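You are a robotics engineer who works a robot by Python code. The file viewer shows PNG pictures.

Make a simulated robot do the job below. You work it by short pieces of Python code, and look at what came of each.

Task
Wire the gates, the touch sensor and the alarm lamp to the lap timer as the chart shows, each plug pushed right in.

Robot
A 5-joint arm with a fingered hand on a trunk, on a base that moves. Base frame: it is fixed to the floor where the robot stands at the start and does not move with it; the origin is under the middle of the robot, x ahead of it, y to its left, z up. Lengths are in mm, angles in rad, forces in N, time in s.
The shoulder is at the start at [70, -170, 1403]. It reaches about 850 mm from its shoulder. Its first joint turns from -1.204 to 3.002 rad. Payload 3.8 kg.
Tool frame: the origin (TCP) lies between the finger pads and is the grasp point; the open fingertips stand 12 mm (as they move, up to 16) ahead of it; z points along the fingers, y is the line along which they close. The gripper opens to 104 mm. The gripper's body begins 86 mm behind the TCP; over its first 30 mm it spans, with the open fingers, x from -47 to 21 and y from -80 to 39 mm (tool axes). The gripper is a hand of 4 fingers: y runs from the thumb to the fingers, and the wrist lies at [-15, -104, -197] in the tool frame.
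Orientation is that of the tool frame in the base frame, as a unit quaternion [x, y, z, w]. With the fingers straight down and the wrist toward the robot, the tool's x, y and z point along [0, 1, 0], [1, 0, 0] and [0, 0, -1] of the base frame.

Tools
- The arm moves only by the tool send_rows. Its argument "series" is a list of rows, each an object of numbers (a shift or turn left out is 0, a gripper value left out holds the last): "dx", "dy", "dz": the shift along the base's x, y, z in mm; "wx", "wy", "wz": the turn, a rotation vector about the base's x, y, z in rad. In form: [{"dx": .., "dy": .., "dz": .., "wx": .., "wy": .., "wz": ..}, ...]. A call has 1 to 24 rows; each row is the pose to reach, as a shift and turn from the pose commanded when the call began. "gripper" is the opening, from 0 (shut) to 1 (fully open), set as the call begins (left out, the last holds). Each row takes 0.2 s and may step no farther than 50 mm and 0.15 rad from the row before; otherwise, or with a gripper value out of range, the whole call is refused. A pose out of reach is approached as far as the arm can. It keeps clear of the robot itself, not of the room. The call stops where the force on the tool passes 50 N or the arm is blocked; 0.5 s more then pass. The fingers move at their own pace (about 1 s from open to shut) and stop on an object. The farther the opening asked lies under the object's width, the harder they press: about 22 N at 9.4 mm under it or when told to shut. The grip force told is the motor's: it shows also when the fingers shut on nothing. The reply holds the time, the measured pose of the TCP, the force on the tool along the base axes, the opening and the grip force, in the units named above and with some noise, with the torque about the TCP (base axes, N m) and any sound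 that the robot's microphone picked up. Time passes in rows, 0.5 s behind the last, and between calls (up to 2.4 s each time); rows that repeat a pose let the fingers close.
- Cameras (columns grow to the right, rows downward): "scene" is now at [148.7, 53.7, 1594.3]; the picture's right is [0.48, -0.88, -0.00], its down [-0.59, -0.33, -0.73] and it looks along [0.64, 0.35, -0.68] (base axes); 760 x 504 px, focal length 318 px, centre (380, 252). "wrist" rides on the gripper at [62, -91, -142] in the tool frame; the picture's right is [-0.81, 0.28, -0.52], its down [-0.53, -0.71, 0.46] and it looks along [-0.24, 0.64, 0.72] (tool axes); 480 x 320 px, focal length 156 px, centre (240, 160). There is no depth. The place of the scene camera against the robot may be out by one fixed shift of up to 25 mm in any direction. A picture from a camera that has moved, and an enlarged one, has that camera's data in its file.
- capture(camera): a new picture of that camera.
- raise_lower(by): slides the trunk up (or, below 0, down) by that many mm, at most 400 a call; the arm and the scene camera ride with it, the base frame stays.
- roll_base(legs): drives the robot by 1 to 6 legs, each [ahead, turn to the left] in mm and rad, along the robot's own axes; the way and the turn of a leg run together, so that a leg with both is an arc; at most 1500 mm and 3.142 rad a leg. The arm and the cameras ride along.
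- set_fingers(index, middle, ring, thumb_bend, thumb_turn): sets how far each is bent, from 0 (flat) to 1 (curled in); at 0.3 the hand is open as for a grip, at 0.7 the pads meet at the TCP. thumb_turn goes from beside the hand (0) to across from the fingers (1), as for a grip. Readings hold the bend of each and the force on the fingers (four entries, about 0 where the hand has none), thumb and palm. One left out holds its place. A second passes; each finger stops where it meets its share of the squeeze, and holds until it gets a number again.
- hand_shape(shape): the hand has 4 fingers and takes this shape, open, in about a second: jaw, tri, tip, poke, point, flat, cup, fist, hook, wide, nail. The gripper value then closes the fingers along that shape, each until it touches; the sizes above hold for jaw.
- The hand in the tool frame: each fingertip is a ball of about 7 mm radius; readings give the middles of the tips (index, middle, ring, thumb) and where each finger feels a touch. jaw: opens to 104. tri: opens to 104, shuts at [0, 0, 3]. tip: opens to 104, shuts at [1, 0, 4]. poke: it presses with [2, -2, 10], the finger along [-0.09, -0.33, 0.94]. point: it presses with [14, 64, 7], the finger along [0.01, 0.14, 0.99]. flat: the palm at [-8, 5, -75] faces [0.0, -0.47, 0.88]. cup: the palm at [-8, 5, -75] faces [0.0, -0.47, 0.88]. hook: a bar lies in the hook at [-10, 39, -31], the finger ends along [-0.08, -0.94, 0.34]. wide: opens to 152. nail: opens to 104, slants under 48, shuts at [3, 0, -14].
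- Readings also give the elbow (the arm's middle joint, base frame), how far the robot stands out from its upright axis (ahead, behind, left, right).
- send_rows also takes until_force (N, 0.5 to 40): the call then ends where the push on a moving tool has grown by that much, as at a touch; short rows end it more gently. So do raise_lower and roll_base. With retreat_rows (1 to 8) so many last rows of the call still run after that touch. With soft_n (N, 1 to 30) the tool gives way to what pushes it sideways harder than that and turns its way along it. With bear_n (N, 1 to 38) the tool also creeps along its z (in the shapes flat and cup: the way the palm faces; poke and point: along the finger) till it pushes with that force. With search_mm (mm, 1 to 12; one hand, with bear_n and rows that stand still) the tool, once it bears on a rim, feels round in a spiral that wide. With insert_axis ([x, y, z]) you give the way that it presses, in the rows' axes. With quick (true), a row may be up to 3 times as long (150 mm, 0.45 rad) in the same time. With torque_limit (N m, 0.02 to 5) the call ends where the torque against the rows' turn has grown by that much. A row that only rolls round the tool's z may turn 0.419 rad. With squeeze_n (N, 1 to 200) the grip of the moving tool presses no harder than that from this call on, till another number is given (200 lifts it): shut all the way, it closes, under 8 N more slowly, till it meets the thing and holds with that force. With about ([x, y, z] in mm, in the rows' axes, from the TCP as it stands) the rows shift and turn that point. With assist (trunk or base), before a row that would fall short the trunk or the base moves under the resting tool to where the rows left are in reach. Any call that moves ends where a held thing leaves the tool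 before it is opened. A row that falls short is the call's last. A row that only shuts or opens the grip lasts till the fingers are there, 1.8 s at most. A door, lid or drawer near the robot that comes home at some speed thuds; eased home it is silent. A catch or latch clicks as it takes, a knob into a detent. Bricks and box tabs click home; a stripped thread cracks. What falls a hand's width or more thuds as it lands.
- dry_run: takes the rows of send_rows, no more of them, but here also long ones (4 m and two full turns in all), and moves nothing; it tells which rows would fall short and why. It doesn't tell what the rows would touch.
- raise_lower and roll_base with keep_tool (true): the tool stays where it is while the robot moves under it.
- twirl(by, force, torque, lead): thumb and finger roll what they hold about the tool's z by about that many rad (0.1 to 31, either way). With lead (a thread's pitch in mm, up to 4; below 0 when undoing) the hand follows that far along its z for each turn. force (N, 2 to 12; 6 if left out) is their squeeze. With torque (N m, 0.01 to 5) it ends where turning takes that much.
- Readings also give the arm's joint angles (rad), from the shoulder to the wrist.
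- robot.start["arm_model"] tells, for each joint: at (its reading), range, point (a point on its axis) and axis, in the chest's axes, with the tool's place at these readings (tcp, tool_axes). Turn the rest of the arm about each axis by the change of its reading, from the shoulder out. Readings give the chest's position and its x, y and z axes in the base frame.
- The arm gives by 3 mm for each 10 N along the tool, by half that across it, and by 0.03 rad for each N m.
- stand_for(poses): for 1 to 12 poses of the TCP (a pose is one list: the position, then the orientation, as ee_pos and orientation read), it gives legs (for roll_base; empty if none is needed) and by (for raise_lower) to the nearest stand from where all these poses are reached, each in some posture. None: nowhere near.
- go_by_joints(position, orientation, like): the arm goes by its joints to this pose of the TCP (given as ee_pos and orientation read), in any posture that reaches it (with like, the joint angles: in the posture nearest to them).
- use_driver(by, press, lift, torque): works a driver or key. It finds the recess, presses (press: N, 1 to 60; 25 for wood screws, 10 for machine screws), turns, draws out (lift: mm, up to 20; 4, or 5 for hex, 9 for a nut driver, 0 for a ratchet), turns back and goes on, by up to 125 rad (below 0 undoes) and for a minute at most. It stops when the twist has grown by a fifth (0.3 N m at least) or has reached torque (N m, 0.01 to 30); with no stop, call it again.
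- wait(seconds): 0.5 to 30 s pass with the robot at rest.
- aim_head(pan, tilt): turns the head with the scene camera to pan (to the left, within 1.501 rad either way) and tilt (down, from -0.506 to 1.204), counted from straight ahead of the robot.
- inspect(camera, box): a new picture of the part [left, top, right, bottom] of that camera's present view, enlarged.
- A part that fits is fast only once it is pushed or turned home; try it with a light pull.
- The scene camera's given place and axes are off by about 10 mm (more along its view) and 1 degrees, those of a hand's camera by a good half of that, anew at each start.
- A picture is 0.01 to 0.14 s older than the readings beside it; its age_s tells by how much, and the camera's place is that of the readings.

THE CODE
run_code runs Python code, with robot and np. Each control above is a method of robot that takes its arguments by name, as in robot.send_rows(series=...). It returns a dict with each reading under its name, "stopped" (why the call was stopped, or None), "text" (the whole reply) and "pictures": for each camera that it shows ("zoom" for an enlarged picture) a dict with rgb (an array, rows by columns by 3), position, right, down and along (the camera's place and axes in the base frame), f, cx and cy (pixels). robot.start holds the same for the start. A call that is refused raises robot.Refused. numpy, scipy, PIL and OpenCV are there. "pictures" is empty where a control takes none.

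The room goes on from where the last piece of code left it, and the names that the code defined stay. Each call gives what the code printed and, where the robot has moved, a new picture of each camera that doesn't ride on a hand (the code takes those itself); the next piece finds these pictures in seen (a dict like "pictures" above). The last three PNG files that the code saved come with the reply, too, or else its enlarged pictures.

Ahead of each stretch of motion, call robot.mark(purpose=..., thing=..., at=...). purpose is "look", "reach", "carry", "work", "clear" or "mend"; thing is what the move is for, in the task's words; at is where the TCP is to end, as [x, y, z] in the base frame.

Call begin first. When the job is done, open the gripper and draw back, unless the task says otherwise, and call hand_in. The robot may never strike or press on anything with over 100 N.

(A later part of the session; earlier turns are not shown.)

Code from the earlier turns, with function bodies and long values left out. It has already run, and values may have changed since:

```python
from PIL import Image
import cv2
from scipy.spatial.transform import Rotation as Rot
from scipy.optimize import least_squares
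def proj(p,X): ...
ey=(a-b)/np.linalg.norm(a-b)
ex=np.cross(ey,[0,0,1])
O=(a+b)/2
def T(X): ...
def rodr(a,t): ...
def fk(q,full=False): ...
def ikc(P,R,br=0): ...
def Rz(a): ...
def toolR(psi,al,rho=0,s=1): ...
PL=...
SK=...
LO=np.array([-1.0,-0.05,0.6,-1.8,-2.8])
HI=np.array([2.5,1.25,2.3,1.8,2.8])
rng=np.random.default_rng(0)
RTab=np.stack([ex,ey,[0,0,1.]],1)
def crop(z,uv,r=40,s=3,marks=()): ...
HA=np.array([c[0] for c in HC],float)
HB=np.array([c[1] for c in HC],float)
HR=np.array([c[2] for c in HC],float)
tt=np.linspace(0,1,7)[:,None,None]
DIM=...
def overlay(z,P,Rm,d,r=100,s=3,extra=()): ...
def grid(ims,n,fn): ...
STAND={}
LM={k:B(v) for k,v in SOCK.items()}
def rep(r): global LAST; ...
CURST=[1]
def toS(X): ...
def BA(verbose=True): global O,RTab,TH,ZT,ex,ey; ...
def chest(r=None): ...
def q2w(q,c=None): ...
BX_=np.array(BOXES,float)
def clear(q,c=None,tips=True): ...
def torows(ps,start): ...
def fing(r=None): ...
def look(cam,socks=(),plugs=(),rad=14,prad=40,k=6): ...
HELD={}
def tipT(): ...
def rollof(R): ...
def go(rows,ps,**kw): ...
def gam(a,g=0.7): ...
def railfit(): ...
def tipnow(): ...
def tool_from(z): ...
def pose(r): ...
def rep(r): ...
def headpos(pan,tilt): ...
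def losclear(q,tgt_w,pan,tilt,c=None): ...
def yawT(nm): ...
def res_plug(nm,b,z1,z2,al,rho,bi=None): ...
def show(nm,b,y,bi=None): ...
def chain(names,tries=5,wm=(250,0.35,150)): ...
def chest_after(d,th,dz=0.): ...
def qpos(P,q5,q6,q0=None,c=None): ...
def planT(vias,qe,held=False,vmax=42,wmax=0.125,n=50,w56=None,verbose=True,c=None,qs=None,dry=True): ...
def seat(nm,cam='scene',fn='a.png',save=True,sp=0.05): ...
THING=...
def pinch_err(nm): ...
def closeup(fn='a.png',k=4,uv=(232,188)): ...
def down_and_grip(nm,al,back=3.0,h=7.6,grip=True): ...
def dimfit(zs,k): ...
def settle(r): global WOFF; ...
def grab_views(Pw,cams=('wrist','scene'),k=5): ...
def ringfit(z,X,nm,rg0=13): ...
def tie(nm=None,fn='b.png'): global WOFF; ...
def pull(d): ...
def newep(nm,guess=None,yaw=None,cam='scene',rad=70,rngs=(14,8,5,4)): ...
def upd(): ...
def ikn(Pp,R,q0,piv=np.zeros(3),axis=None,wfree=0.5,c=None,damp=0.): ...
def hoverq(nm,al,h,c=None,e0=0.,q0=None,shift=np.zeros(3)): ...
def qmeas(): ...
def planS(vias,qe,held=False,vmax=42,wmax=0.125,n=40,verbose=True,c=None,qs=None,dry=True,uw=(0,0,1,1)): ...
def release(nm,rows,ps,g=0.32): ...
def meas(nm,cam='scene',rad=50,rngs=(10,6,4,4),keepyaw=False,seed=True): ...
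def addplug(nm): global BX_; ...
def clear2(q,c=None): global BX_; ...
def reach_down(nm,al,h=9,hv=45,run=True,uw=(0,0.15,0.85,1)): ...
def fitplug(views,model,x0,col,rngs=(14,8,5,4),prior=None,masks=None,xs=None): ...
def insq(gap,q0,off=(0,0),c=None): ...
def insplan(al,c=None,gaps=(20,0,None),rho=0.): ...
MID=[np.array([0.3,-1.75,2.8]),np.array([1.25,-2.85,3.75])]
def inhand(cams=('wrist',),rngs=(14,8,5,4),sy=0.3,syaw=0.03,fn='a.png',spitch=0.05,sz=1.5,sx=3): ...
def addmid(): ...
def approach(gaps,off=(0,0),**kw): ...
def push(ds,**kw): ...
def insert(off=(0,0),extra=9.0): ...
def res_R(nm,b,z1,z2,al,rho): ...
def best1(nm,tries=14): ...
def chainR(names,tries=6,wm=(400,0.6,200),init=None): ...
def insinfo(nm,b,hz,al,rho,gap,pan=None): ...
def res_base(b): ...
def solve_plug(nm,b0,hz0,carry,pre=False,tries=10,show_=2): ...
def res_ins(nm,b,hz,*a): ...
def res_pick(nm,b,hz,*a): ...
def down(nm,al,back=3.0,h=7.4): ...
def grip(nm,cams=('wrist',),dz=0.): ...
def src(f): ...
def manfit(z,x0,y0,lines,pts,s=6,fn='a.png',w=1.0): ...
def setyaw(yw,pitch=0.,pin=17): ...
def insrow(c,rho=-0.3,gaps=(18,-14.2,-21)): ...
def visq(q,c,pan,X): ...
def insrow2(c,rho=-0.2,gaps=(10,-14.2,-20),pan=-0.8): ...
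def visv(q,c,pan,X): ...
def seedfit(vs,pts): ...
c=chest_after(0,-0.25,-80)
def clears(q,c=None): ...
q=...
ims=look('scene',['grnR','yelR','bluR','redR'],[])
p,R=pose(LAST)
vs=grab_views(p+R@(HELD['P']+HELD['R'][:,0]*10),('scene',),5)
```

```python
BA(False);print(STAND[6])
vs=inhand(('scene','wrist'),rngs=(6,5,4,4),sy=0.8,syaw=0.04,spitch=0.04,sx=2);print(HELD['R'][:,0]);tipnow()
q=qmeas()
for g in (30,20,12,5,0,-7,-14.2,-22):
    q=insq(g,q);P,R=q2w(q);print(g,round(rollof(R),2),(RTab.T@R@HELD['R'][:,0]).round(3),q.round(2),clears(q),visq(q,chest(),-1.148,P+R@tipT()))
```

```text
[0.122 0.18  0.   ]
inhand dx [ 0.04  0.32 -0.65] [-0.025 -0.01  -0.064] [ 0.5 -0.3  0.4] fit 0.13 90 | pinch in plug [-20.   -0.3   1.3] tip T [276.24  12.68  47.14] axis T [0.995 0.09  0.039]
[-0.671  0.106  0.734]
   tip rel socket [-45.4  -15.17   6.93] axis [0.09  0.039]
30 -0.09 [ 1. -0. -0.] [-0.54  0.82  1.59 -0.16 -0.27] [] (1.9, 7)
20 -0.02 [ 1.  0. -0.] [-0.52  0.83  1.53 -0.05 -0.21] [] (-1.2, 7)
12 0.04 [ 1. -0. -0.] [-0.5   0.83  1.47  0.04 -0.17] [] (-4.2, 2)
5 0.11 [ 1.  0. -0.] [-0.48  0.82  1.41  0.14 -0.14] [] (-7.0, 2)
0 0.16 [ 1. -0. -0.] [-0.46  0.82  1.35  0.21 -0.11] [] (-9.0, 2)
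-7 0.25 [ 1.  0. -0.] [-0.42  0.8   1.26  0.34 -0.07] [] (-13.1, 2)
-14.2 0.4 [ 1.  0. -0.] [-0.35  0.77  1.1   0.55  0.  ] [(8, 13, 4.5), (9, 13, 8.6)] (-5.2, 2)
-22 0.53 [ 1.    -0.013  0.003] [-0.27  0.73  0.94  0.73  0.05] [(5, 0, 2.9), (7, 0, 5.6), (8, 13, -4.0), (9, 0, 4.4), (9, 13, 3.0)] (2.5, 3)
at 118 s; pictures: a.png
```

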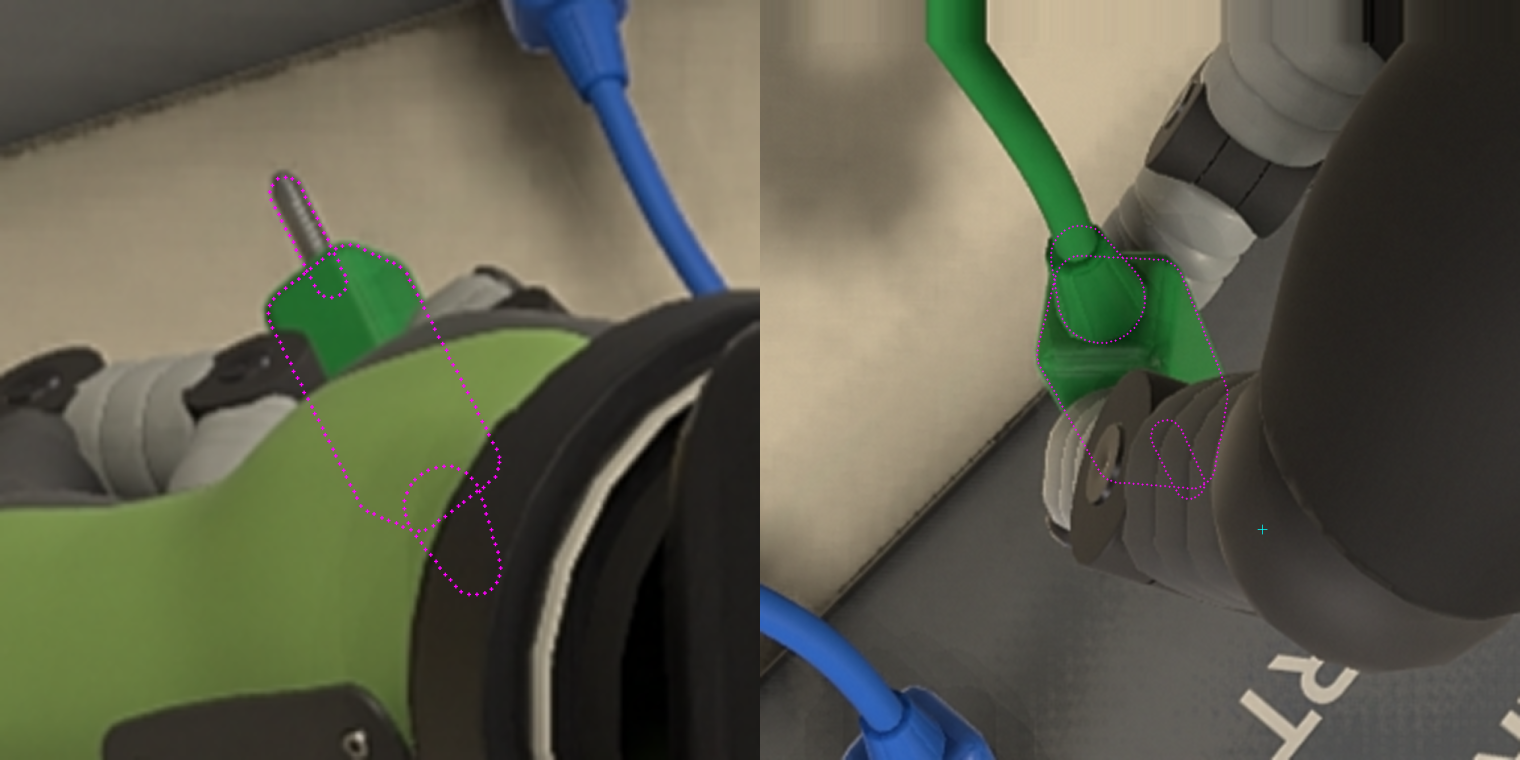

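```python
def insr(gap,rho,q0,off=(0,0),c=None):
    """tip on the socket's axis, pin level, given roll; the yaw is what remains"""
    X=toS(LM[HELD['sock']])-ex*gap+ey*off[0]+np.array([0,0,off[1]]);a=HELD['R'][:,0]
    return least_squares(lambda q:(lambda P,R:np.r_[P+R@tipT()-X,100*(R@a)[2],100*(rollof(R)-rho)])(*q2w(q,c)),q0).x
q=qmeas()
for g in (12,5,0,-7,-14.2,-22):
    o=[]
    for rho in (-0.4,-0.3,-0.2,-0.1,0,0.1,0.2,0.3):
        q=insr(g,rho,q);P,R=q2w(q);o.append((rho,round(float((RTab.T@R@HELD['R'][:,0])[1]),3),visq(q,chest(),-1.148,P+R@tipT())[0] if g>=0 else clear2(q)))
    print(g,o)
```

```text
12 [(-0.4, -0.214, -6.4), (-0.3, -0.206, -5.0), (-0.2, -0.163, 2.5), (-0.1, -0.094, 1.7), (0, -0.024, -2.2), (0.1, 0.025, -6.5), (0.2, 0.053, -10.5), (0.3, 0.067, -7.3)]
5 [(-0.4, -0.236, -7.1), (-0.3, -0.231, -6.5), (-0.2, -0.193, -0.1), (-0.1, -0.127, 1.6), (0, -0.056, -2.6), (0.1, -0.003, -6.5), (0.2, 0.029, -10.7), (0.3, 0.046, -8.8)]
0 [(-0.4, -0.251, -7.4), (-0.3, -0.248, -7.5), (-0.2, -0.213, -1.9), (-0.1, -0.15, 1.4), (0, -0.079, -2.8), (0.1, -0.023, -6.3), (0.2, 0.012, -10.6), (0.3, 0.031, -9.9)]
-7 [(-0.4, -0.27, (-9.0, 4, 13)), (-0.3, -0.27, (-9.0, 4, 13)), (-0.2, -0.239, (-9.0, 4, 13)), (-0.1, -0.18, (-8.5, 4, 13)), (0, -0.11, (-2.7, 4, 13)), (0.1, -0.051, (3.5, 4, 13)), (0.2, -0.013, (9.0, 4, 13)), (0.3, 0.01, (12.3, 8, 12))]
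-14.2 [(-0.4, -0.289, (-9.0, 4, 13)), (-0.3, -0.292, (-9.0, 4, 13)), (-0.2, -0.264, (-9.0, 4, 13)), (-0.1, -0.21, (-8.5, 4, 13)), (0, -0.141, (-3.8, 4, 13)), (0.1, -0.08, (1.9, 4, 13)), (0.2, -0.038, (7.2, 4, 13)), (0.3, -0.013, (8.2, 8, 12))]
-22 [(-0.4, -0.309, (-9.0, 4, 13)), (-0.3, -0.314, (-9.0, 4, 13)), (-0.2, -0.29, (-9.0, 4, 13)), (-0.1, -0.24, (-8.5, 4, 13)), (0, -0.173, (-4.5, 4, 13)), (0.1, -0.111, (0.6, 5, 0)), (0.2, -0.066, (1.5, 5, 0)), (0.3, -0.038, (2.1, 5, 0))]
at 118 s; pictures: none, as the robot has not moved
```

```python
RHO=[0.03,12.]
def insq(gap,q0,off=(0,0),c=None):
    """joints with the pin tip gap mm before the socket, pin along ex, roll weakly held"""
    X=toS(LM[HELD['sock']])-ex*gap+ey*off[0]+np.array([0,0,off[1]]);a=HELD['R'][:,0]
    def f(q):
        P,R=q2w(q,c);aw=R@a;return np.r_[5*(P+R@tipT()-X),300*aw[2],100*(aw@ey),RHO[1]*(rollof(R)-RHO[0])]
    return least_squares(f,q0).x
def push(ds,**kw):
    q=qmeas();st=q2w(q);X0=st[0]+st[1]@tipT();a=HELD['R'][:,0];aw=st[1]@a;ps=[];r0=rollof(st[1])
    for d in ds:
        q=least_squares(lambda q:(lambda P,R:np.r_[5*(P+R@tipT()-X0-ex*d),100*(R@a-aw),RHO[1]*(rollof(R)-r0)])(*q2w(q)),q).x;ps.append(q2w(q))
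    r=rep(robot.send_rows(series=torows(ps,st),**kw));fing();return tipnow()
q=qmeas()
for g in (30,20,12,5,0,-7,-14.2,-22):
    q=insq(g,q);P,R=q2w(q);print(g,round(rollof(R),2),(RTab.T@R@HELD['R'][:,0]).round(3),q.round(2),clears(q))
qe=insq(12,insq(20,insq(30,qmeas())));Pe=q2w(qe)[0]
rows,ps=planS([Pe-ex*14],qe,held=True,vmax=12,wmax=0.09)
```

```text
30 -0.09 [ 1.     0.002 -0.001] [-0.54  0.82  1.59 -0.15 -0.26] []
20 -0.02 [ 1.     0.001 -0.   ] [-0.52  0.83  1.53 -0.05 -0.21] []
12 0.04 [ 1. -0.  0.] [-0.5   0.83  1.47  0.04 -0.17] []
5 0.1 [ 1.    -0.002  0.   ] [-0.48  0.82  1.41  0.12 -0.14] []
0 0.14 [ 1.    -0.005  0.001] [-0.46  0.82  1.37  0.18 -0.12] []
-7 0.21 [ 1.    -0.009  0.001] [-0.43  0.81  1.3   0.27 -0.08] []
-14.2 0.28 [ 1.    -0.017  0.001] [-0.39  0.79  1.23  0.36 -0.05] []
-22 0.34 [ 1.    -0.028  0.002] [-0.35  0.78  1.15  0.45 -0.02] [(5, 0, 2.3), (7, 0, 5.2), (8, 13, 3.0), (9, 0, 4.3)]
   [239.  14.  47.] (30.0, 5, 11) 29.6 [-0.55  0.8   1.73 -0.5  -0.6 ] z [ 0.79 -0.3  -0.54] y [ 0.04  0.9  -0.44]
   [244.  18.  46.] (29.3, 5, 11) 31.2 [-0.54  0.79  1.71 -0.48 -0.6 ] z [ 0.79 -0.29 -0.54] y [ 0.05  0.91 -0.42]
   [248.  21.  46.] (29.2, 9, 13) 33.2 [-0.53  0.79  1.69 -0.41 -0.55] z [ 0.78 -0.27 -0.56] y [ 0.06  0.93 -0.36]
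   [253.  24.  45.] (28.1, 9, 13) 31.0 [-0.53  0.8   1.65 -0.33 -0.47] z [ 0.78 -0.23 -0.59] y [ 0.07  0.96 -0.28]
   [257.  26.  44.] (27.3, 9, 13) 26.6 [-0.53  0.82  1.61 -0.23 -0.38] z [ 0.76 -0.18 -0.62] y [ 0.08  0.98 -0.19]
   [262.  28.  44.] (25.7, 5, 14) 22.5 [-0.53  0.83  1.56 -0.13 -0.29] z [ 0.75 -0.13 -0.65] y [ 0.09  0.99 -0.1 ]
   [266.  30.  44.] (21.8, 5, 14) 18.5 [-0.52  0.83  1.52 -0.04 -0.22] z [ 0.74 -0.09 -0.67] y [ 0.1   1.   -0.02]
   [269.  30.  44.] (18.6, 5, 14) 14.8 [-0.51  0.83  1.48  0.02 -0.18] z [ 0.73 -0.06 -0.68] y [0.1  0.99 0.03]
   [272.  31.  44.] (16.5, 5, 14) 11.8 [-0.5   0.83  1.47  0.04 -0.17] z [ 0.73 -0.05 -0.68] y [0.11 0.99 0.04]
end mismatch 0.0 path err 0.0 max dq 0.02 min clear (16.5, 5, 14)
8 rows: every row is in reach
at 118 s; pictures: scene
```

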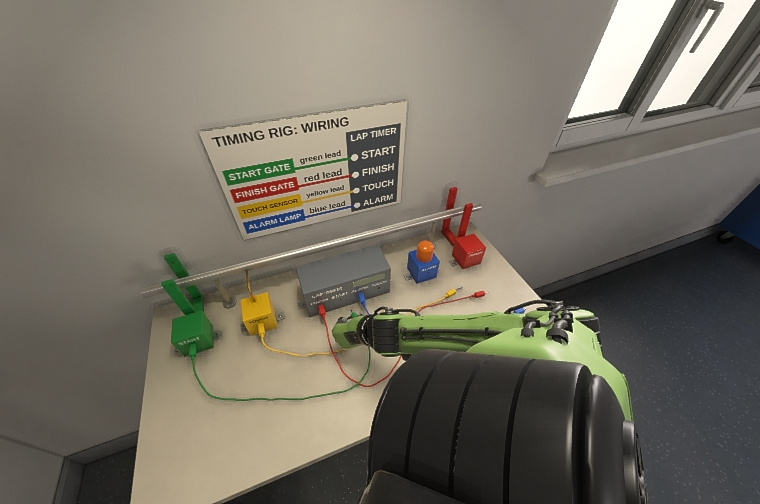

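```python
r=go(rows,ps,until_force=4);fing();tipnow()
def both(fn='a.png',g=0.7):
    p,R=pose(LAST);X=p+R@tipT();vs=grab_views(X,('scene',),6)+grab_views(p+R@(HELD['P']-HELD['R'][:,0]*15),('wrist',),5);d=DIM[HELD['col']];ims=[]
    for z in vs:
        z2=dict(z,rgb=(255*(z['rgb']/255.)**g).astype(np.uint8));ims.append(cv2.resize(overlay(z2,p+R@HELD['P'],R@HELD['R'],d,r=int(48*z['f']/((X-z['position'])@z['along'])) if z is vs[0] else 150,s=3,extra=[toS(LM[HELD['sock']])]),(900,900),interpolation=cv2.INTER_CUBIC))
    grid(ims,2,fn);return vs
vs=both()
```

```text
t 119.8 stop None | T [273.1  31.8  42.6] F [0.7 0.1 0.2] w 7.8 gf 10.2 q [-0.501  0.829  1.471  0.038 -0.175] base [-345.747  122.704    0.764] hz 568.1
    ['touch: [[0.8, 5.2, 4.0], -, -, [-1.0, -9.0, 3.3]]', "joints allow a turn about the tool's z of: [0.0, 0.0]"]
   err T [ 0.64  1.26 -0.91] [-0.002  0.001  0.002]
   tips [[2.2, 8.8, 4.2], [-9.1, -1.3, -58.6], [-24.6, -4.4, -65.7], [-3.0, -13.9, 3.2]] bend [0.67, 1.0, 1.0, 0.65, 1.0] ff [9.2, 0.0, 0.0, 0.1, 9.3, 0.0]
   tip rel socket [-11.36   1.34  -0.92] axis [ 0.002 -0.   ]
at 120 s; pictures: scene, a.png
```

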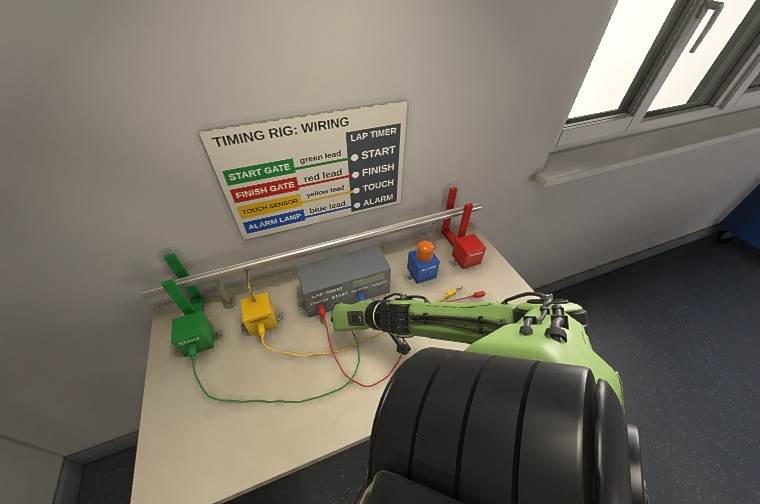

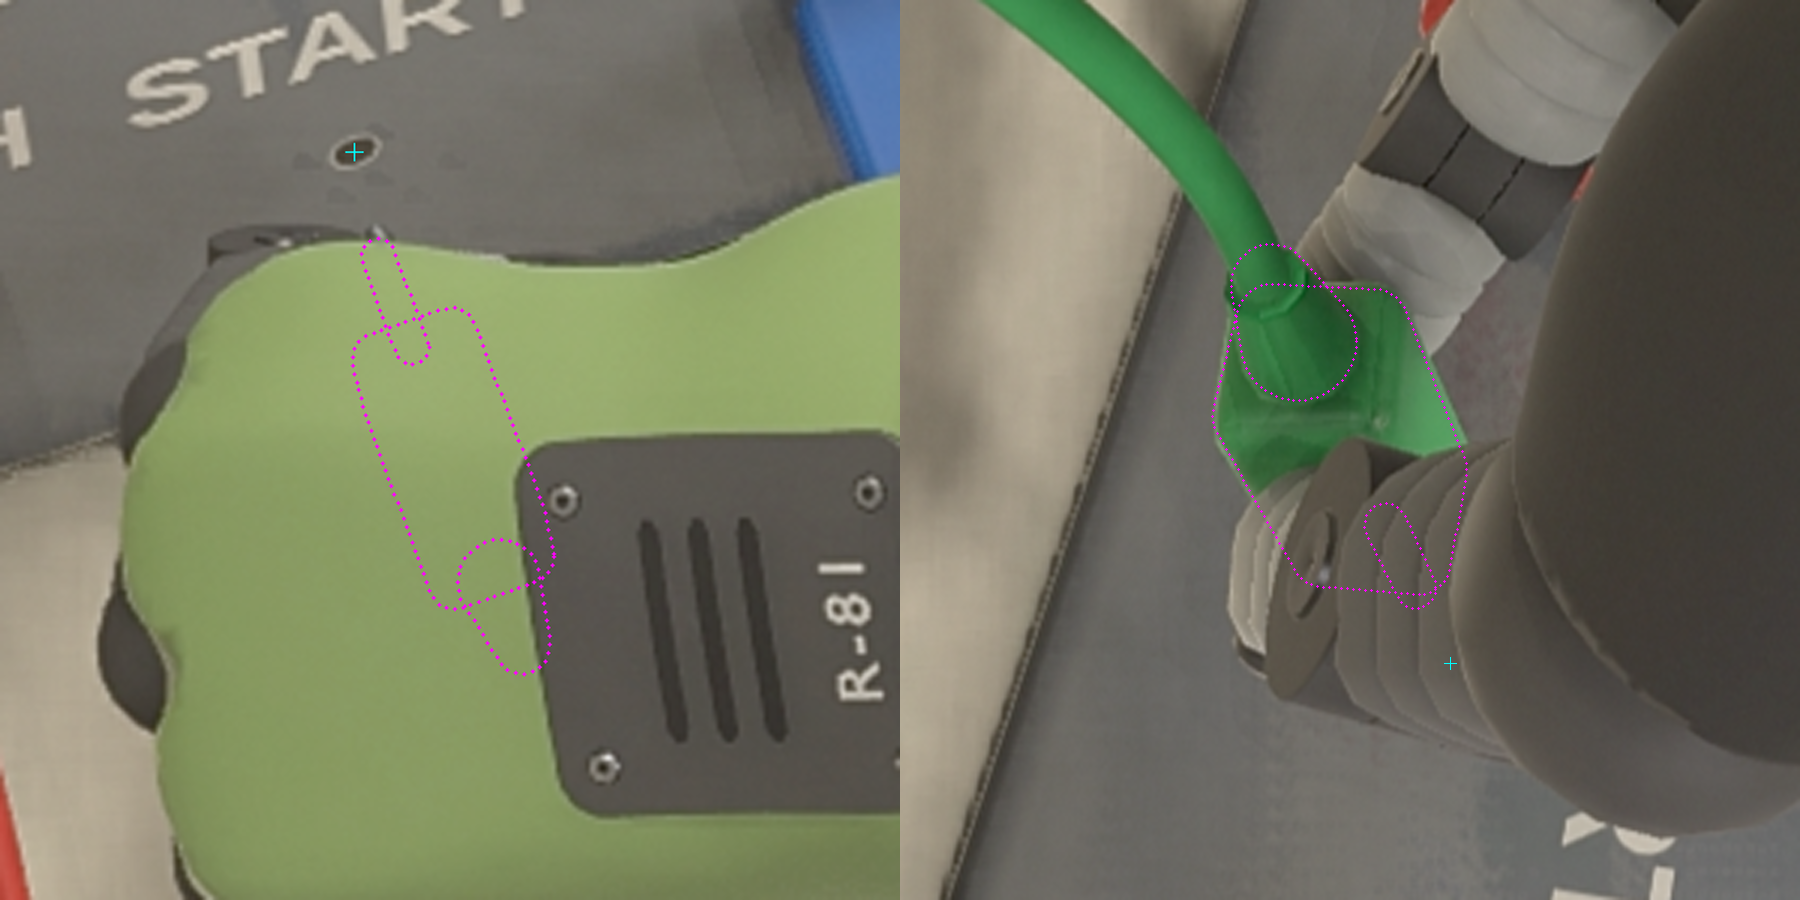

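```python
p,R=pose(LAST);X=p+R@tipT();z=vs[0];u=proj(z,X);us=proj(z,toS(LM['grnR']))
z2=dict(z,rgb=(255*(z['rgb']/255.)**0.7).astype(np.uint8))
im=crop(z2,(u+us)/2,26,18,marks=[u,us,proj(z,X-ex*1.75),proj(z,toS(LM['grnR'])-ex*11.4)]);Image.fromarray(im).save('b.png')
Hk={k:(v.copy() if hasattr(v,'copy') else v) for k,v in HELD.items()}
v2=inhand(('wrist',),rngs=(6,5,4,4),sy=1.5,syaw=0.04,spitch=0.03,sx=0.4,sz=0.5);print(HELD['R'][:,0]);tipnow();Hw=dict(HELD);HELD.update(Hk)
```

```text
inhand dx [ 0.06 -0.09  0.29] [-0.024 -0.01   0.004] [0. 0. 0.] fit 0.53 51 | pinch in plug [-20.1  -0.2   1.1] tip T [309.87  29.54  39.53] axis T [1.    0.006 0.009]
[-0.678  0.11   0.727]
   tip rel socket [-11.3    1.4   -0.32] axis [0.006 0.009]
at 120 s; pictures: b.png, a.png
```

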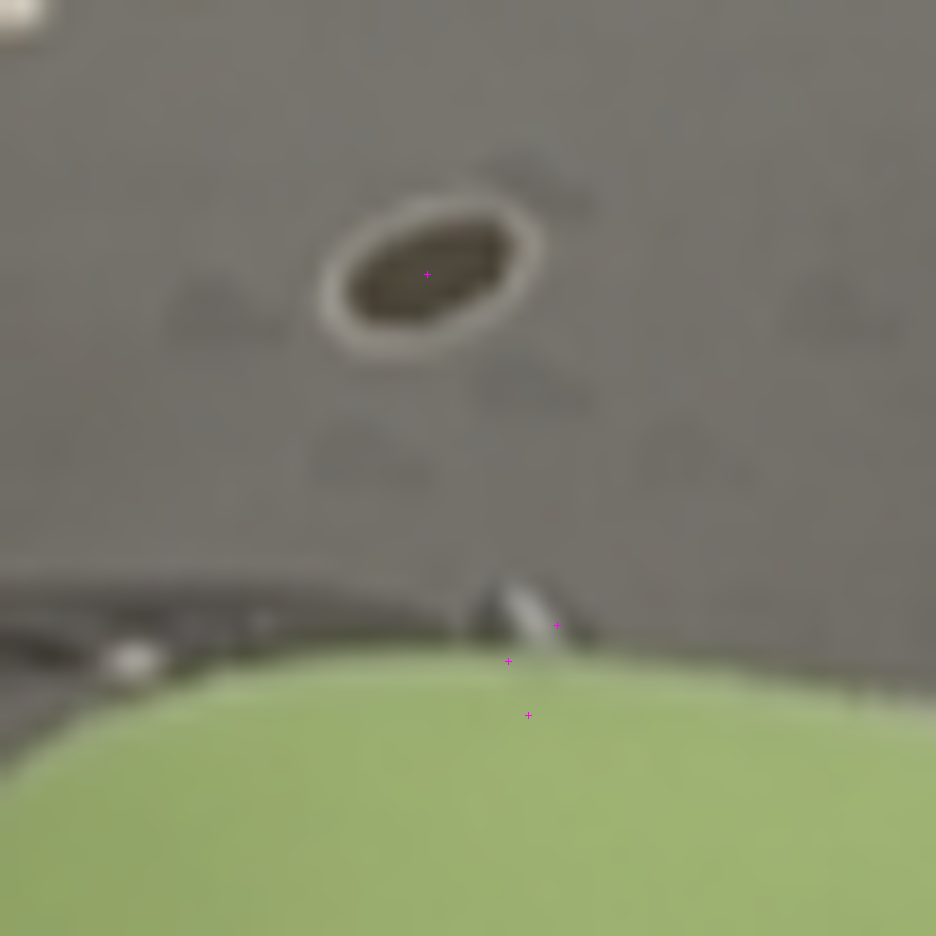

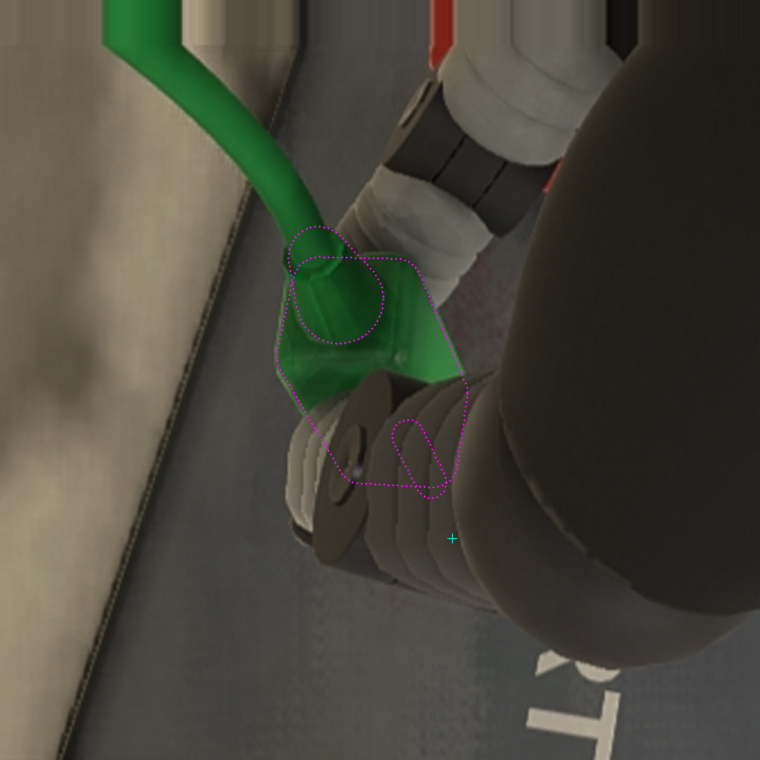

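```python
HELD.update(Hw)
robot.mark(purpose='work',thing=THING['grnR'],at=(toS(LM['grnR'])-ex*22).tolist())
Lp=14.2;t=approach([8,5,3,1.5,0,-1.5,-3,-4.8,-7,-9.2,-11.4],off=(0.6,-0.3),until_force=5);vs=both()
```

```text
t 122.8 stop stopped in row 11: the force on the tool changed by as much as was asked; the commanded pose now lies on the row's line, as far along as the tool got | T [293.1  30.1  43.8] F [-2.6 -0.6 -2.5] w 7.2 gf 21.6 q [-0.419  0.805  1.26   0.335 -0.033] base [-346.221  122.365    0.764] hz 568.1
    ['touch: [[1.0, 4.9, 4.2], -, -, [-2.8, -8.0, 2.1]]', "joints allow a turn about the tool's z of: [0.0, 0.0]", "stopped in row 11: the force on the tool changed by as much as was asked; the commanded pose now lies on the row's line, as far along as the tool got"]
   err T [-2.7  -0.87  0.35] [-0.009  0.01   0.004]
   tips [[2.2, 8.8, 4.2], [-9.1, -1.3, -58.6], [-24.6, -4.4, -65.7], [-4.0, -13.5, 1.8]] bend [0.68, 1.0, 1.0, 0.65, 1.0] ff [21.5, 0.0, 0.0, 0.0, 22.0, 0.0]
   tip rel socket [ 8.64 -0.17 -0.26] axis [-0.012 -0.008]
at 123 s; pictures: scene, a.png
```

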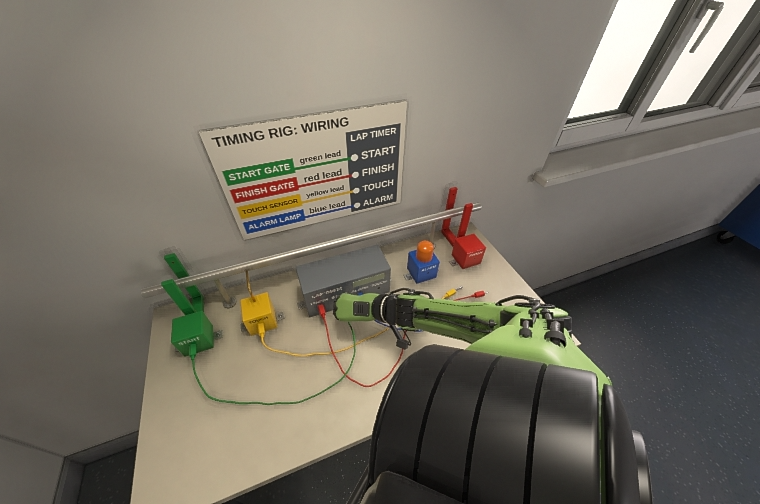

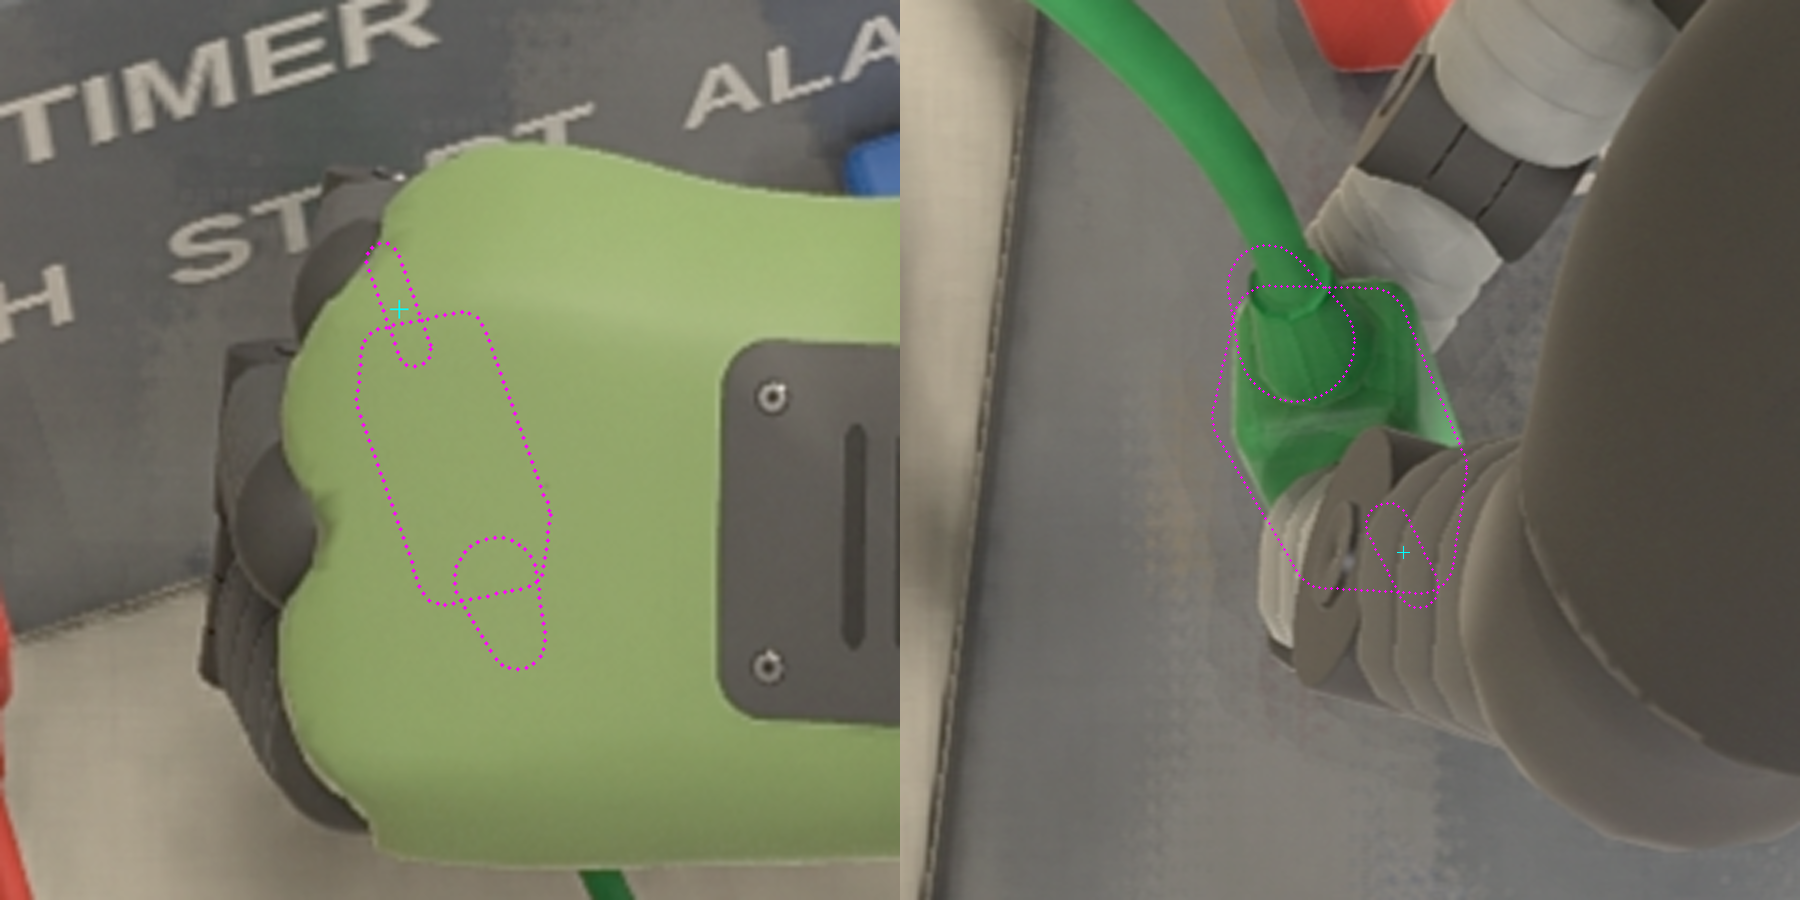

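```python
Hk={k:(v.copy() if hasattr(v,'copy') else v) for k,v in HELD.items()};addmid()
v2=inhand(('wrist',),rngs=(14,8,5,4),sy=1.5,syaw=0.05,spitch=0.08,sx=1.0,sz=1.5);print(HELD['R'][:,0]);tipnow();Hw=dict(HELD);HELD.update(Hk);print(LAST['wrist_force'],LAST['wrist_torque'])
```

```text
inhand dx [-0.09  0.12  1.  ] [-0.139  0.024  0.019] [0. 0. 0.] fit 0.25 53 | pinch in plug [-20.   -0.3   0.2] tip T [329.72  28.58  39.92] axis T [ 0.999  0.009 -0.031]
[-0.657  0.125  0.744]
   tip rel socket [8.55 0.44 0.07] axis [ 0.009 -0.031]
[-2.1, -1.6, -2.5] [-0.06, -0.01, 0.01]
at 123 s; pictures: a.png
```

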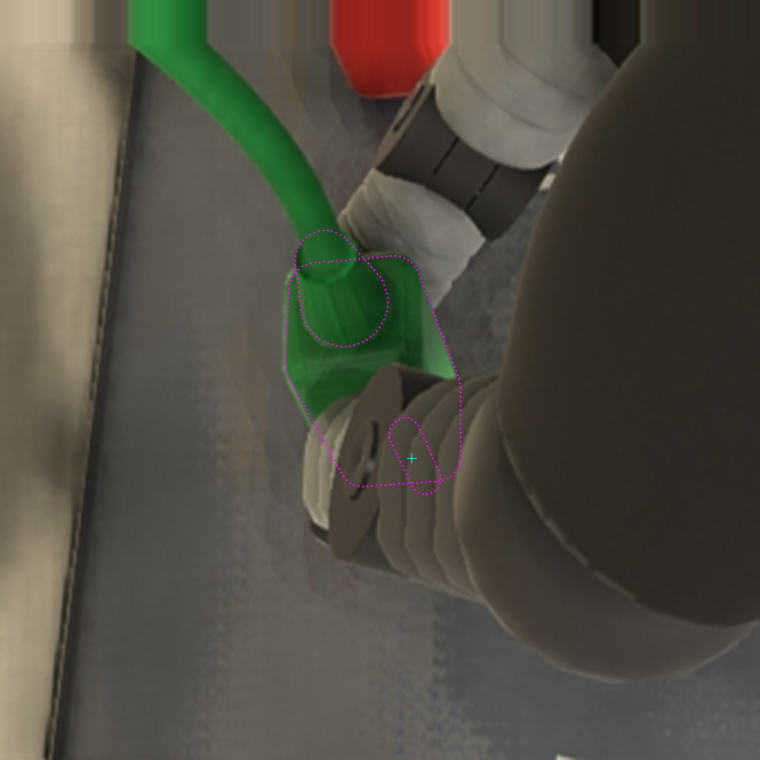

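```python
HELD.update(Hw)
def push(ds,dz=0.,dy=0.,run=True,**kw):
    q=qmeas();st=q2w(q);X0=st[0]+st[1]@tipT();a=HELD['R'][:,0];aw=st[1]@a;ps=[];r0=rollof(st[1])
    for i,d in enumerate(ds):
        lat=(np.array([0,0,dz])+ey*dy)*min(1,(i+1)/2)
        q=least_squares(lambda q:(lambda P,R:np.r_[5*(P+R@tipT()-X0-ex*d-lat),100*(R@a-aw),RHO[1]*(rollof(R)-r0)])(*q2w(q)),q).x;ps.append(q2w(q))
        if not run: print(d,round(rollof(ps[-1][1]),3),(RTab.T@ps[-1][1]@a).round(3),clears(q))
    if not run: return
    r=rep(robot.send_rows(series=torows(ps,st),**kw));fing();return tipnow()
RHO[1]=18.
ds=[2.3,4.6,6.9,9.2,11.5,13.3,14.5];push(ds,dz=-0.8,run=False)
t=push(ds,dz=-0.8,until_force=17);vs=both()
```

```text
2.3 0.285 [ 1.     0.003 -0.026] []
4.6 0.303 [ 1.     0.    -0.024] [(8, 13, 8.7)]
6.9 0.319 [ 1.    -0.003 -0.023] [(5, 0, 8.7), (8, 13, 6.8)]
9.2 0.333 [ 1.    -0.006 -0.021] [(5, 0, 6.4), (7, 0, 8.9), (8, 13, 5.0), (9, 0, 8.6)]
11.5 0.347 [ 1.    -0.01  -0.019] [(5, 0, 4.0), (7, 0, 6.7), (8, 13, 3.4), (9, 0, 6.3)]
13.3 0.358 [ 1.    -0.013 -0.018] [(5, 0, 2.2), (7, 0, 5.0), (8, 13, 2.2), (9, 0, 4.5), (9, 13, 8.5)]
14.5 0.364 [ 1.    -0.015 -0.017] [(5, 0, 1.0), (7, 0, 3.8), (8, 13, 1.4), (9, 0, 3.4), (9, 13, 8.2)]
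t 125.0 stop stopped in row 7: the force on the tool changed by as much as was asked; the commanded pose now lies on the row's line, as far along as the tool got | T [300.4  31.6  40.8] F [-9.9 -3.7  5.5] w 8.4 gf 22.1 q [-0.356  0.766  1.145  0.457 -0.014] base [-348.639  121.558    0.764] hz 568.5
    ['touch: [[1.0, 4.9, 3.0], -, -, [-3.0, -9.1, 2.0]]', "joints allow a turn about the tool's z of: [0.0, 0.0]", 'heard: snap', "stopped in row 7: the force on the tool changed by as much as was asked; the commanded pose now lies on the row's line, as far along as the tool got"]
   tips [[2.4, 7.9, 4.8], [-9.1, -1.3, -58.6], [-24.6, -4.4, -65.7], [-4.0, -13.5, 1.8]] bend [0.69, 1.0, 1.0, 0.64, 1.0] ff [21.9, 0.0, 0.0, 0.1, 25.0, 0.1]
   tip rel socket [15.85  1.64 -2.56] axis [-0.006 -0.018]
at 125 s; pictures: scene, a.png
```

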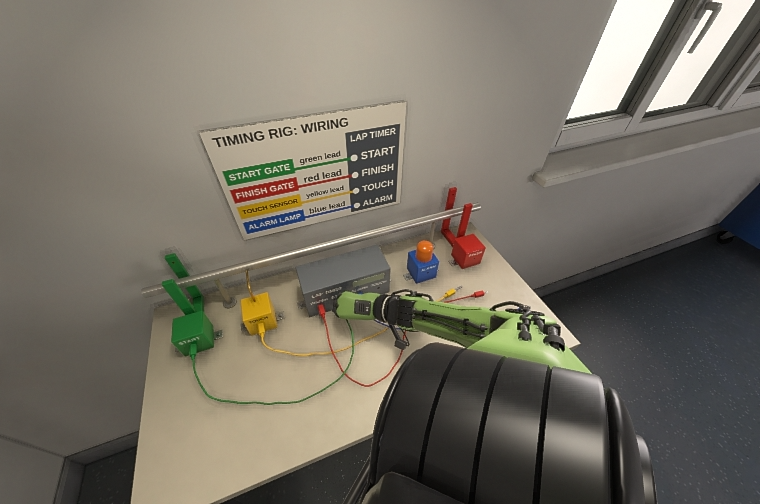

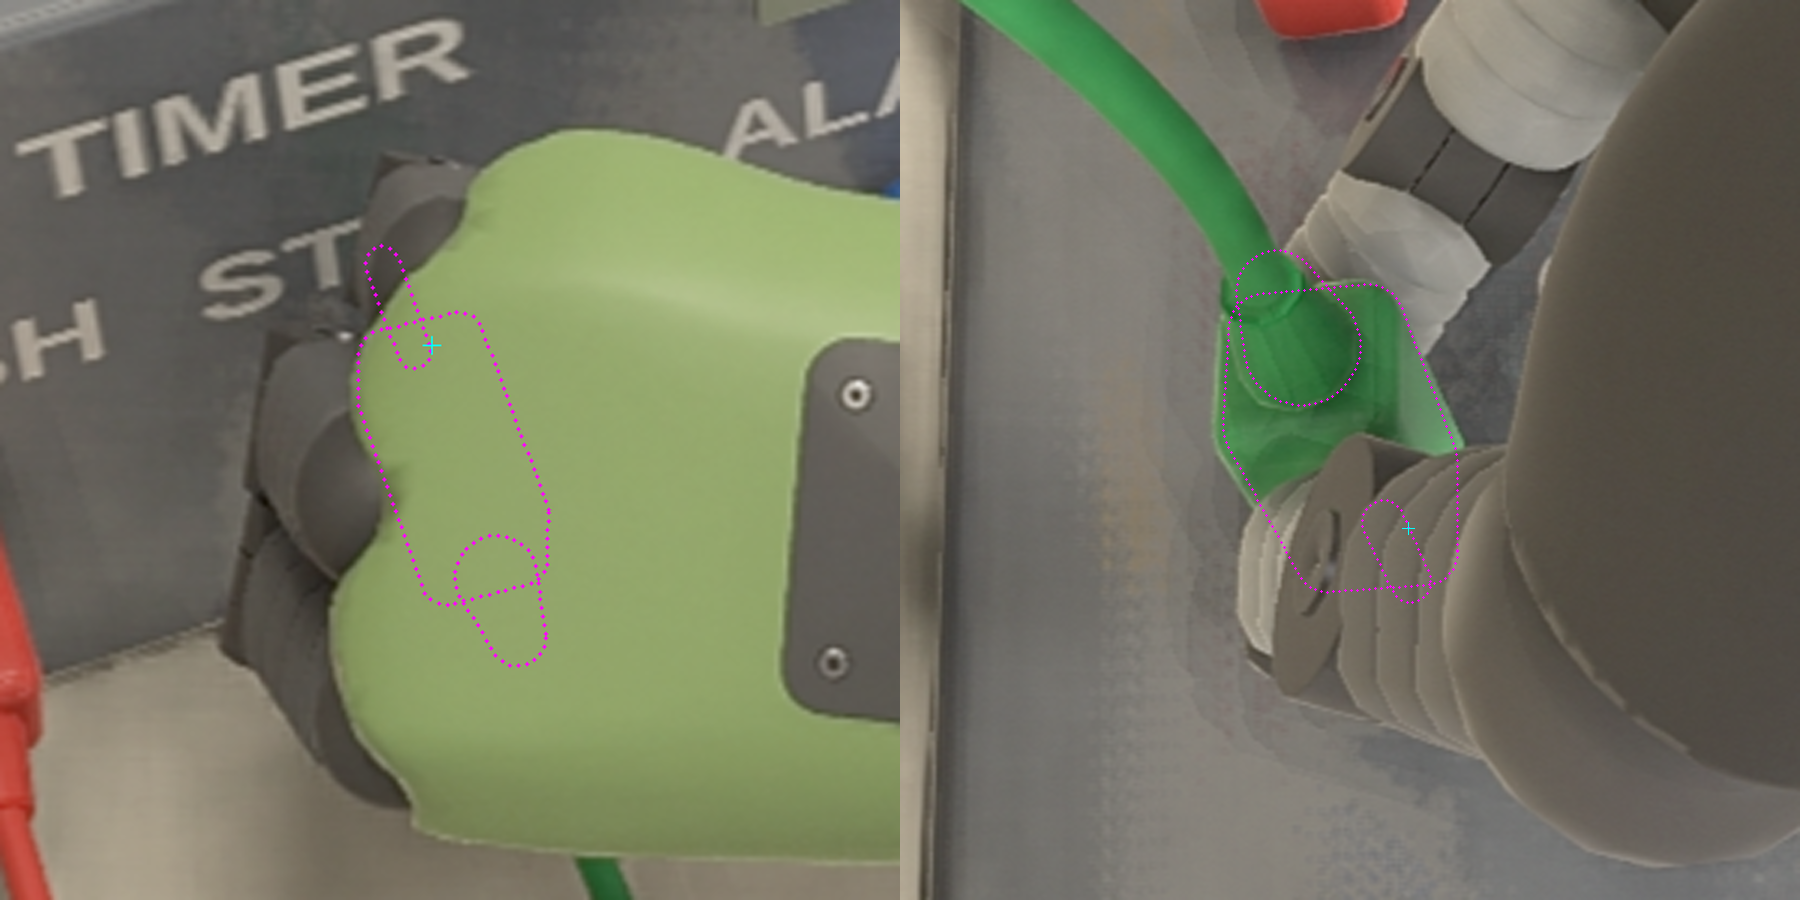

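```python
t=push([-3.2,-6,-7.2,-7.2,-7.2],dz=0.8);print('   mean force T',(RTab.T@np.array(LAST['mean force'])).round(1))
```

```text
t 126.0 stop None | T [298.7  31.2  41.9] F [ 5.2 -1.9 -0.5] w 7.8 gf 22.6 q [-0.393  0.789  1.218  0.374 -0.03 ] base [-344.38   123.094    0.764] hz 569.3
    ['mean force: [4.34, -0.26, 0.21]', 'touch: [[0.0, 4.8, 3.1], -, -, [-2.9, -8.4, 1.8]]', "joints allow a turn about the tool's z of: [0.0, 0.0]"]
   tips [[0.5, 7.7, 4.1], [-9.1, -1.3, -58.6], [-24.6, -4.4, -65.7], [-5.2, -12.5, 1.7]] bend [0.69, 1.0, 1.0, 0.64, 1.0] ff [18.7, 0.0, 0.0, 0.1, 20.6, 0.0]
   tip rel socket [14.17  1.34 -1.62] axis [ 0.001 -0.025]
   mean force T [ 3.9 -2.   0.2]
at 126 s; pictures: scene
```

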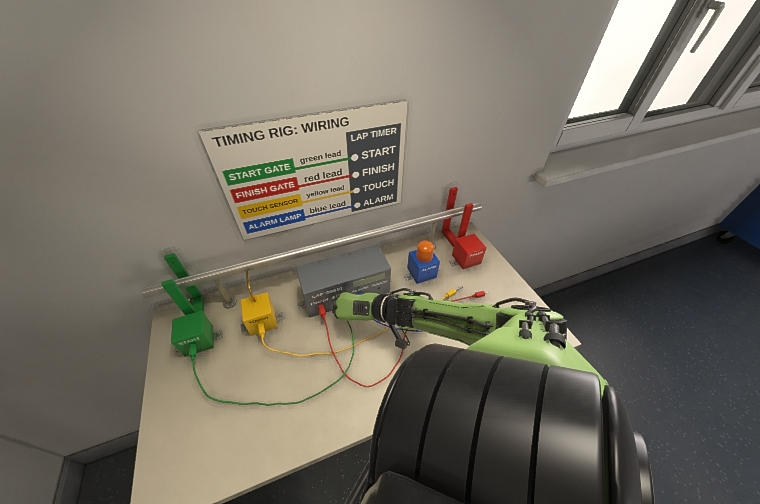

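```python
def Rzv(h):
    c,s=np.cos(h),np.sin(h);R=np.zeros(h.shape+(3,3));R[...,0,0]=c;R[...,0,1]=-s;R[...,1,0]=s;R[...,1,1]=c;R[...,2,2]=1;return R
def ikS(S,Pt,R_):
    Rb=Rzv(S[:,2]);P=np.einsum('nji,nj->ni',Rb,Pt-S[:,[0,1,3]]);return ikc(P,np.einsum('nji,jk->nik',Rb,R_),0)
def heldR(al,yw,rho):
    R0_=toolR(0,al,0,-1);return rodr(np.array([1.,0,0]),rho)@Rz(-yw)@R0_
RH=np.arange(-0.75,0.76,0.05)
def roots(S,nm,al,yw,gap):
    Lp=DIM[nm[:3]]['Lp'];E=[];Q=[]
    for rho in RH:
        R_=heldR(al,yw,rho);Pt=np.array([321-gap-Lp-20,SK[nm][1],39.7+1])-R_@np.array([0,-2.7,3.6]);q,e=ikS(S,Pt,R_);ok=(q>=LO).all(1)&(q<=HI).all(1)&(q[:,2]>0.85);E.append(np.where(ok,e,np.nan));Q.append(q)
    return np.array(E).T,np.array(Q).transpose(1,0,2)
def rootof(E,sign):
    with np.errstate(invalid='ignore'):
        m=(sign*E[:,:-1]<0)&(sign*E[:,1:]>=0)
    i=np.where(m,abs(RH[:-1]+.025),9).argmin(1);n=np.arange(len(E));r=RH[i]+0.05*E[n,i]/(E[n,i]-E[n,i+1]);return np.where(m.any(1),r,np.nan)
def pickerr(S,nm,al):
    R_=toolR(yawT(nm),al,0,-1);q,e=ikS(S,np.array([PL[nm][0],PL[nm][1],12.]),R_);return q,e
def scan(nm,N=60000,al=0.83,yws=(0.04,0.11,0.18),box=None):
    lo,hi=box or ([-520,SK[nm][1]-450,0.4,430],[-345,SK[nm][1]+250,1.7,660]);S=rng.uniform(lo,hi,(N,4));S=S[(S[:,1]<130)&(S[:,1]>-560)];Lp=DIM[nm[:3]]['Lp']
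    E,_=roots(S,nm,al,yws[1],10);S=S[np.isfinite(rootof(E,1))|np.isfinite(rootof(E,-1))];out={}
    Es=[roots(S,nm,al,yw,g)[0] for yw in yws for g in (10,-Lp-3)]
    for sg in (1,-1):
        r=np.array([rootof(E,sg) for E in Es]).T;ok=np.isfinite(r).all(1);out[sg]=(S[ok],r[ok])
    return out
SC={nm:scan(nm) for nm in ('redR','yelR','bluR')}
for nm in SC:
  for sg,(S,r) in SC[nm].items():
    print(nm,sg,len(S))
    if len(S)==0: continue
    c=abs(r).max(1)+abs(r[:,2]-r[:,3])
    for i in np.argsort(c)[:5]: print('   ',S[i].round(2),r[i].round(2),'pick e',pickerr(S[i:i+1],nm,0.83)[1].round(3))
```

```text
redR 1 2719
    [-356.88 -492.48    0.96  434.46] [-0.02  0.04 -0.01  0.04 -0.02  0.05] pick e [0.825]
    [-361.91 -535.35    1.05  442.53] [-0.03  0.02 -0.03  0.02 -0.05  0.01] pick e [0.77]
    [-384.15 -542.98    1.09  456.37] [-0.02  0.03 -0.03  0.03 -0.05  0.02] pick e [0.73]
    [-398.26 -550.31    1.11  463.5 ] [-0.01  0.05 -0.02  0.04 -0.04  0.03] pick e [0.713]
    [-419.08 -541.81    1.12  447.18] [-0.03  0.04 -0.02  0.04 -0.01  0.05] pick e [0.676]
redR -1 2873
    [-347.37 -550.33    0.58  630.24] [-0.31 -0.34 -0.21 -0.24 -0.1  -0.14] pick e [nan]
    [-354.45 -558.21    0.56  456.99] [-0.3  -0.34 -0.21 -0.25 -0.1  -0.14] pick e [nan]
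    [-347.11 -539.36    0.52  554.25] [-0.32 -0.35 -0.23 -0.26 -0.13 -0.16] pick e [nan]
    [-387.15 -551.38    0.49  557.6 ] [-0.33 -0.36 -0.25 -0.27 -0.15 -0.18] pick e [nan]
    [-366.46 -554.06    0.58  608.92] [-0.33 -0.36 -0.23 -0.26 -0.12 -0.16] pick e [nan]
yelR 1 4315
    [-377.75 -496.05    1.64  458.69] [-0.03  0.   -0.02  0.02 -0.02  0.03] pick e [-0.216]
    [-382.47 -456.4     1.55  442.63] [-0.03  0.   -0.02  0.02 -0.01  0.04] pick e [-0.215]
    [-380.39 -488.05    1.6   459.23] [-0.02  0.02 -0.02  0.02 -0.03  0.03] pick e [-0.148]
    [-411.   -454.09    1.55  466.2 ] [-0.03  0.02 -0.03  0.03 -0.03  0.03] pick e [-0.145]
    [-421.14 -489.46    1.67  470.76] [-0.04  0.   -0.02  0.02 -0.01  0.03] pick e [-0.263]
yelR -1 4327
    [-352.22 -346.25    0.67  544.17] [-0.09 -0.16  0.03 -0.04  0.17  0.09] pick e [0.943]
    [-355.88 -336.52    0.66  582.11] [-0.12 -0.18 -0.   -0.07  0.13  0.06] pick e [0.93]
    [-349.63 -336.95    0.67  549.6 ] [-0.11 -0.17  0.02 -0.06  0.15  0.07] pick e [0.931]
    [-397.07 -373.49    0.66  459.91] [-0.1  -0.17  0.02 -0.06  0.15  0.07] pick e [0.938]
    [-349.93 -341.42    0.7   546.08] [-0.1  -0.17  0.03 -0.05  0.17  0.09] pick e [0.924]
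bluR 1 4904
    [-371.88 -538.61    1.37  439.65] [-0.02  0.   -0.02  0.01 -0.03  0.01] pick e [0.19]
    [-406.74 -531.61    1.4   448.87] [-0.03 -0.01 -0.02  0.01 -0.01  0.02] pick e [0.041]
    [-409.72 -491.26    1.31  459.32] [-0.02  0.01 -0.02  0.02 -0.03  0.02] pick e [0.138]
    [-383.4  -507.29    1.31  431.53] [-0.01  0.01 -0.    0.03  0.    0.04] pick e [0.18]
    [-382.75 -519.14    1.35  446.69] [-0.03  0.   -0.02  0.01 -0.03  0.01] pick e [0.179]
bluR -1 4604
    [-366.93 -513.01    0.65  544.47] [-0.12 -0.16 -0.01 -0.04  0.12  0.09] pick e [1.214]
    [-407.43 -555.2     0.69  437.26] [-0.11 -0.15  0.01 -0.03  0.15  0.11] pick e [1.223]
    [-357.35 -504.52    0.66  514.32] [-0.12 -0.16 -0.01 -0.04  0.12  0.08] pick e [1.23]
    [-360.43 -503.36    0.65  514.21] [-0.13 -0.16 -0.01 -0.05  0.12  0.08] pick e [1.229]
    [-353.15 -514.31    0.68  493.07] [-0.1  -0.14  0.02 -0.02  0.16  0.12] pick e [1.251]
at 126 s; pictures: none, as the robot has not moved
```

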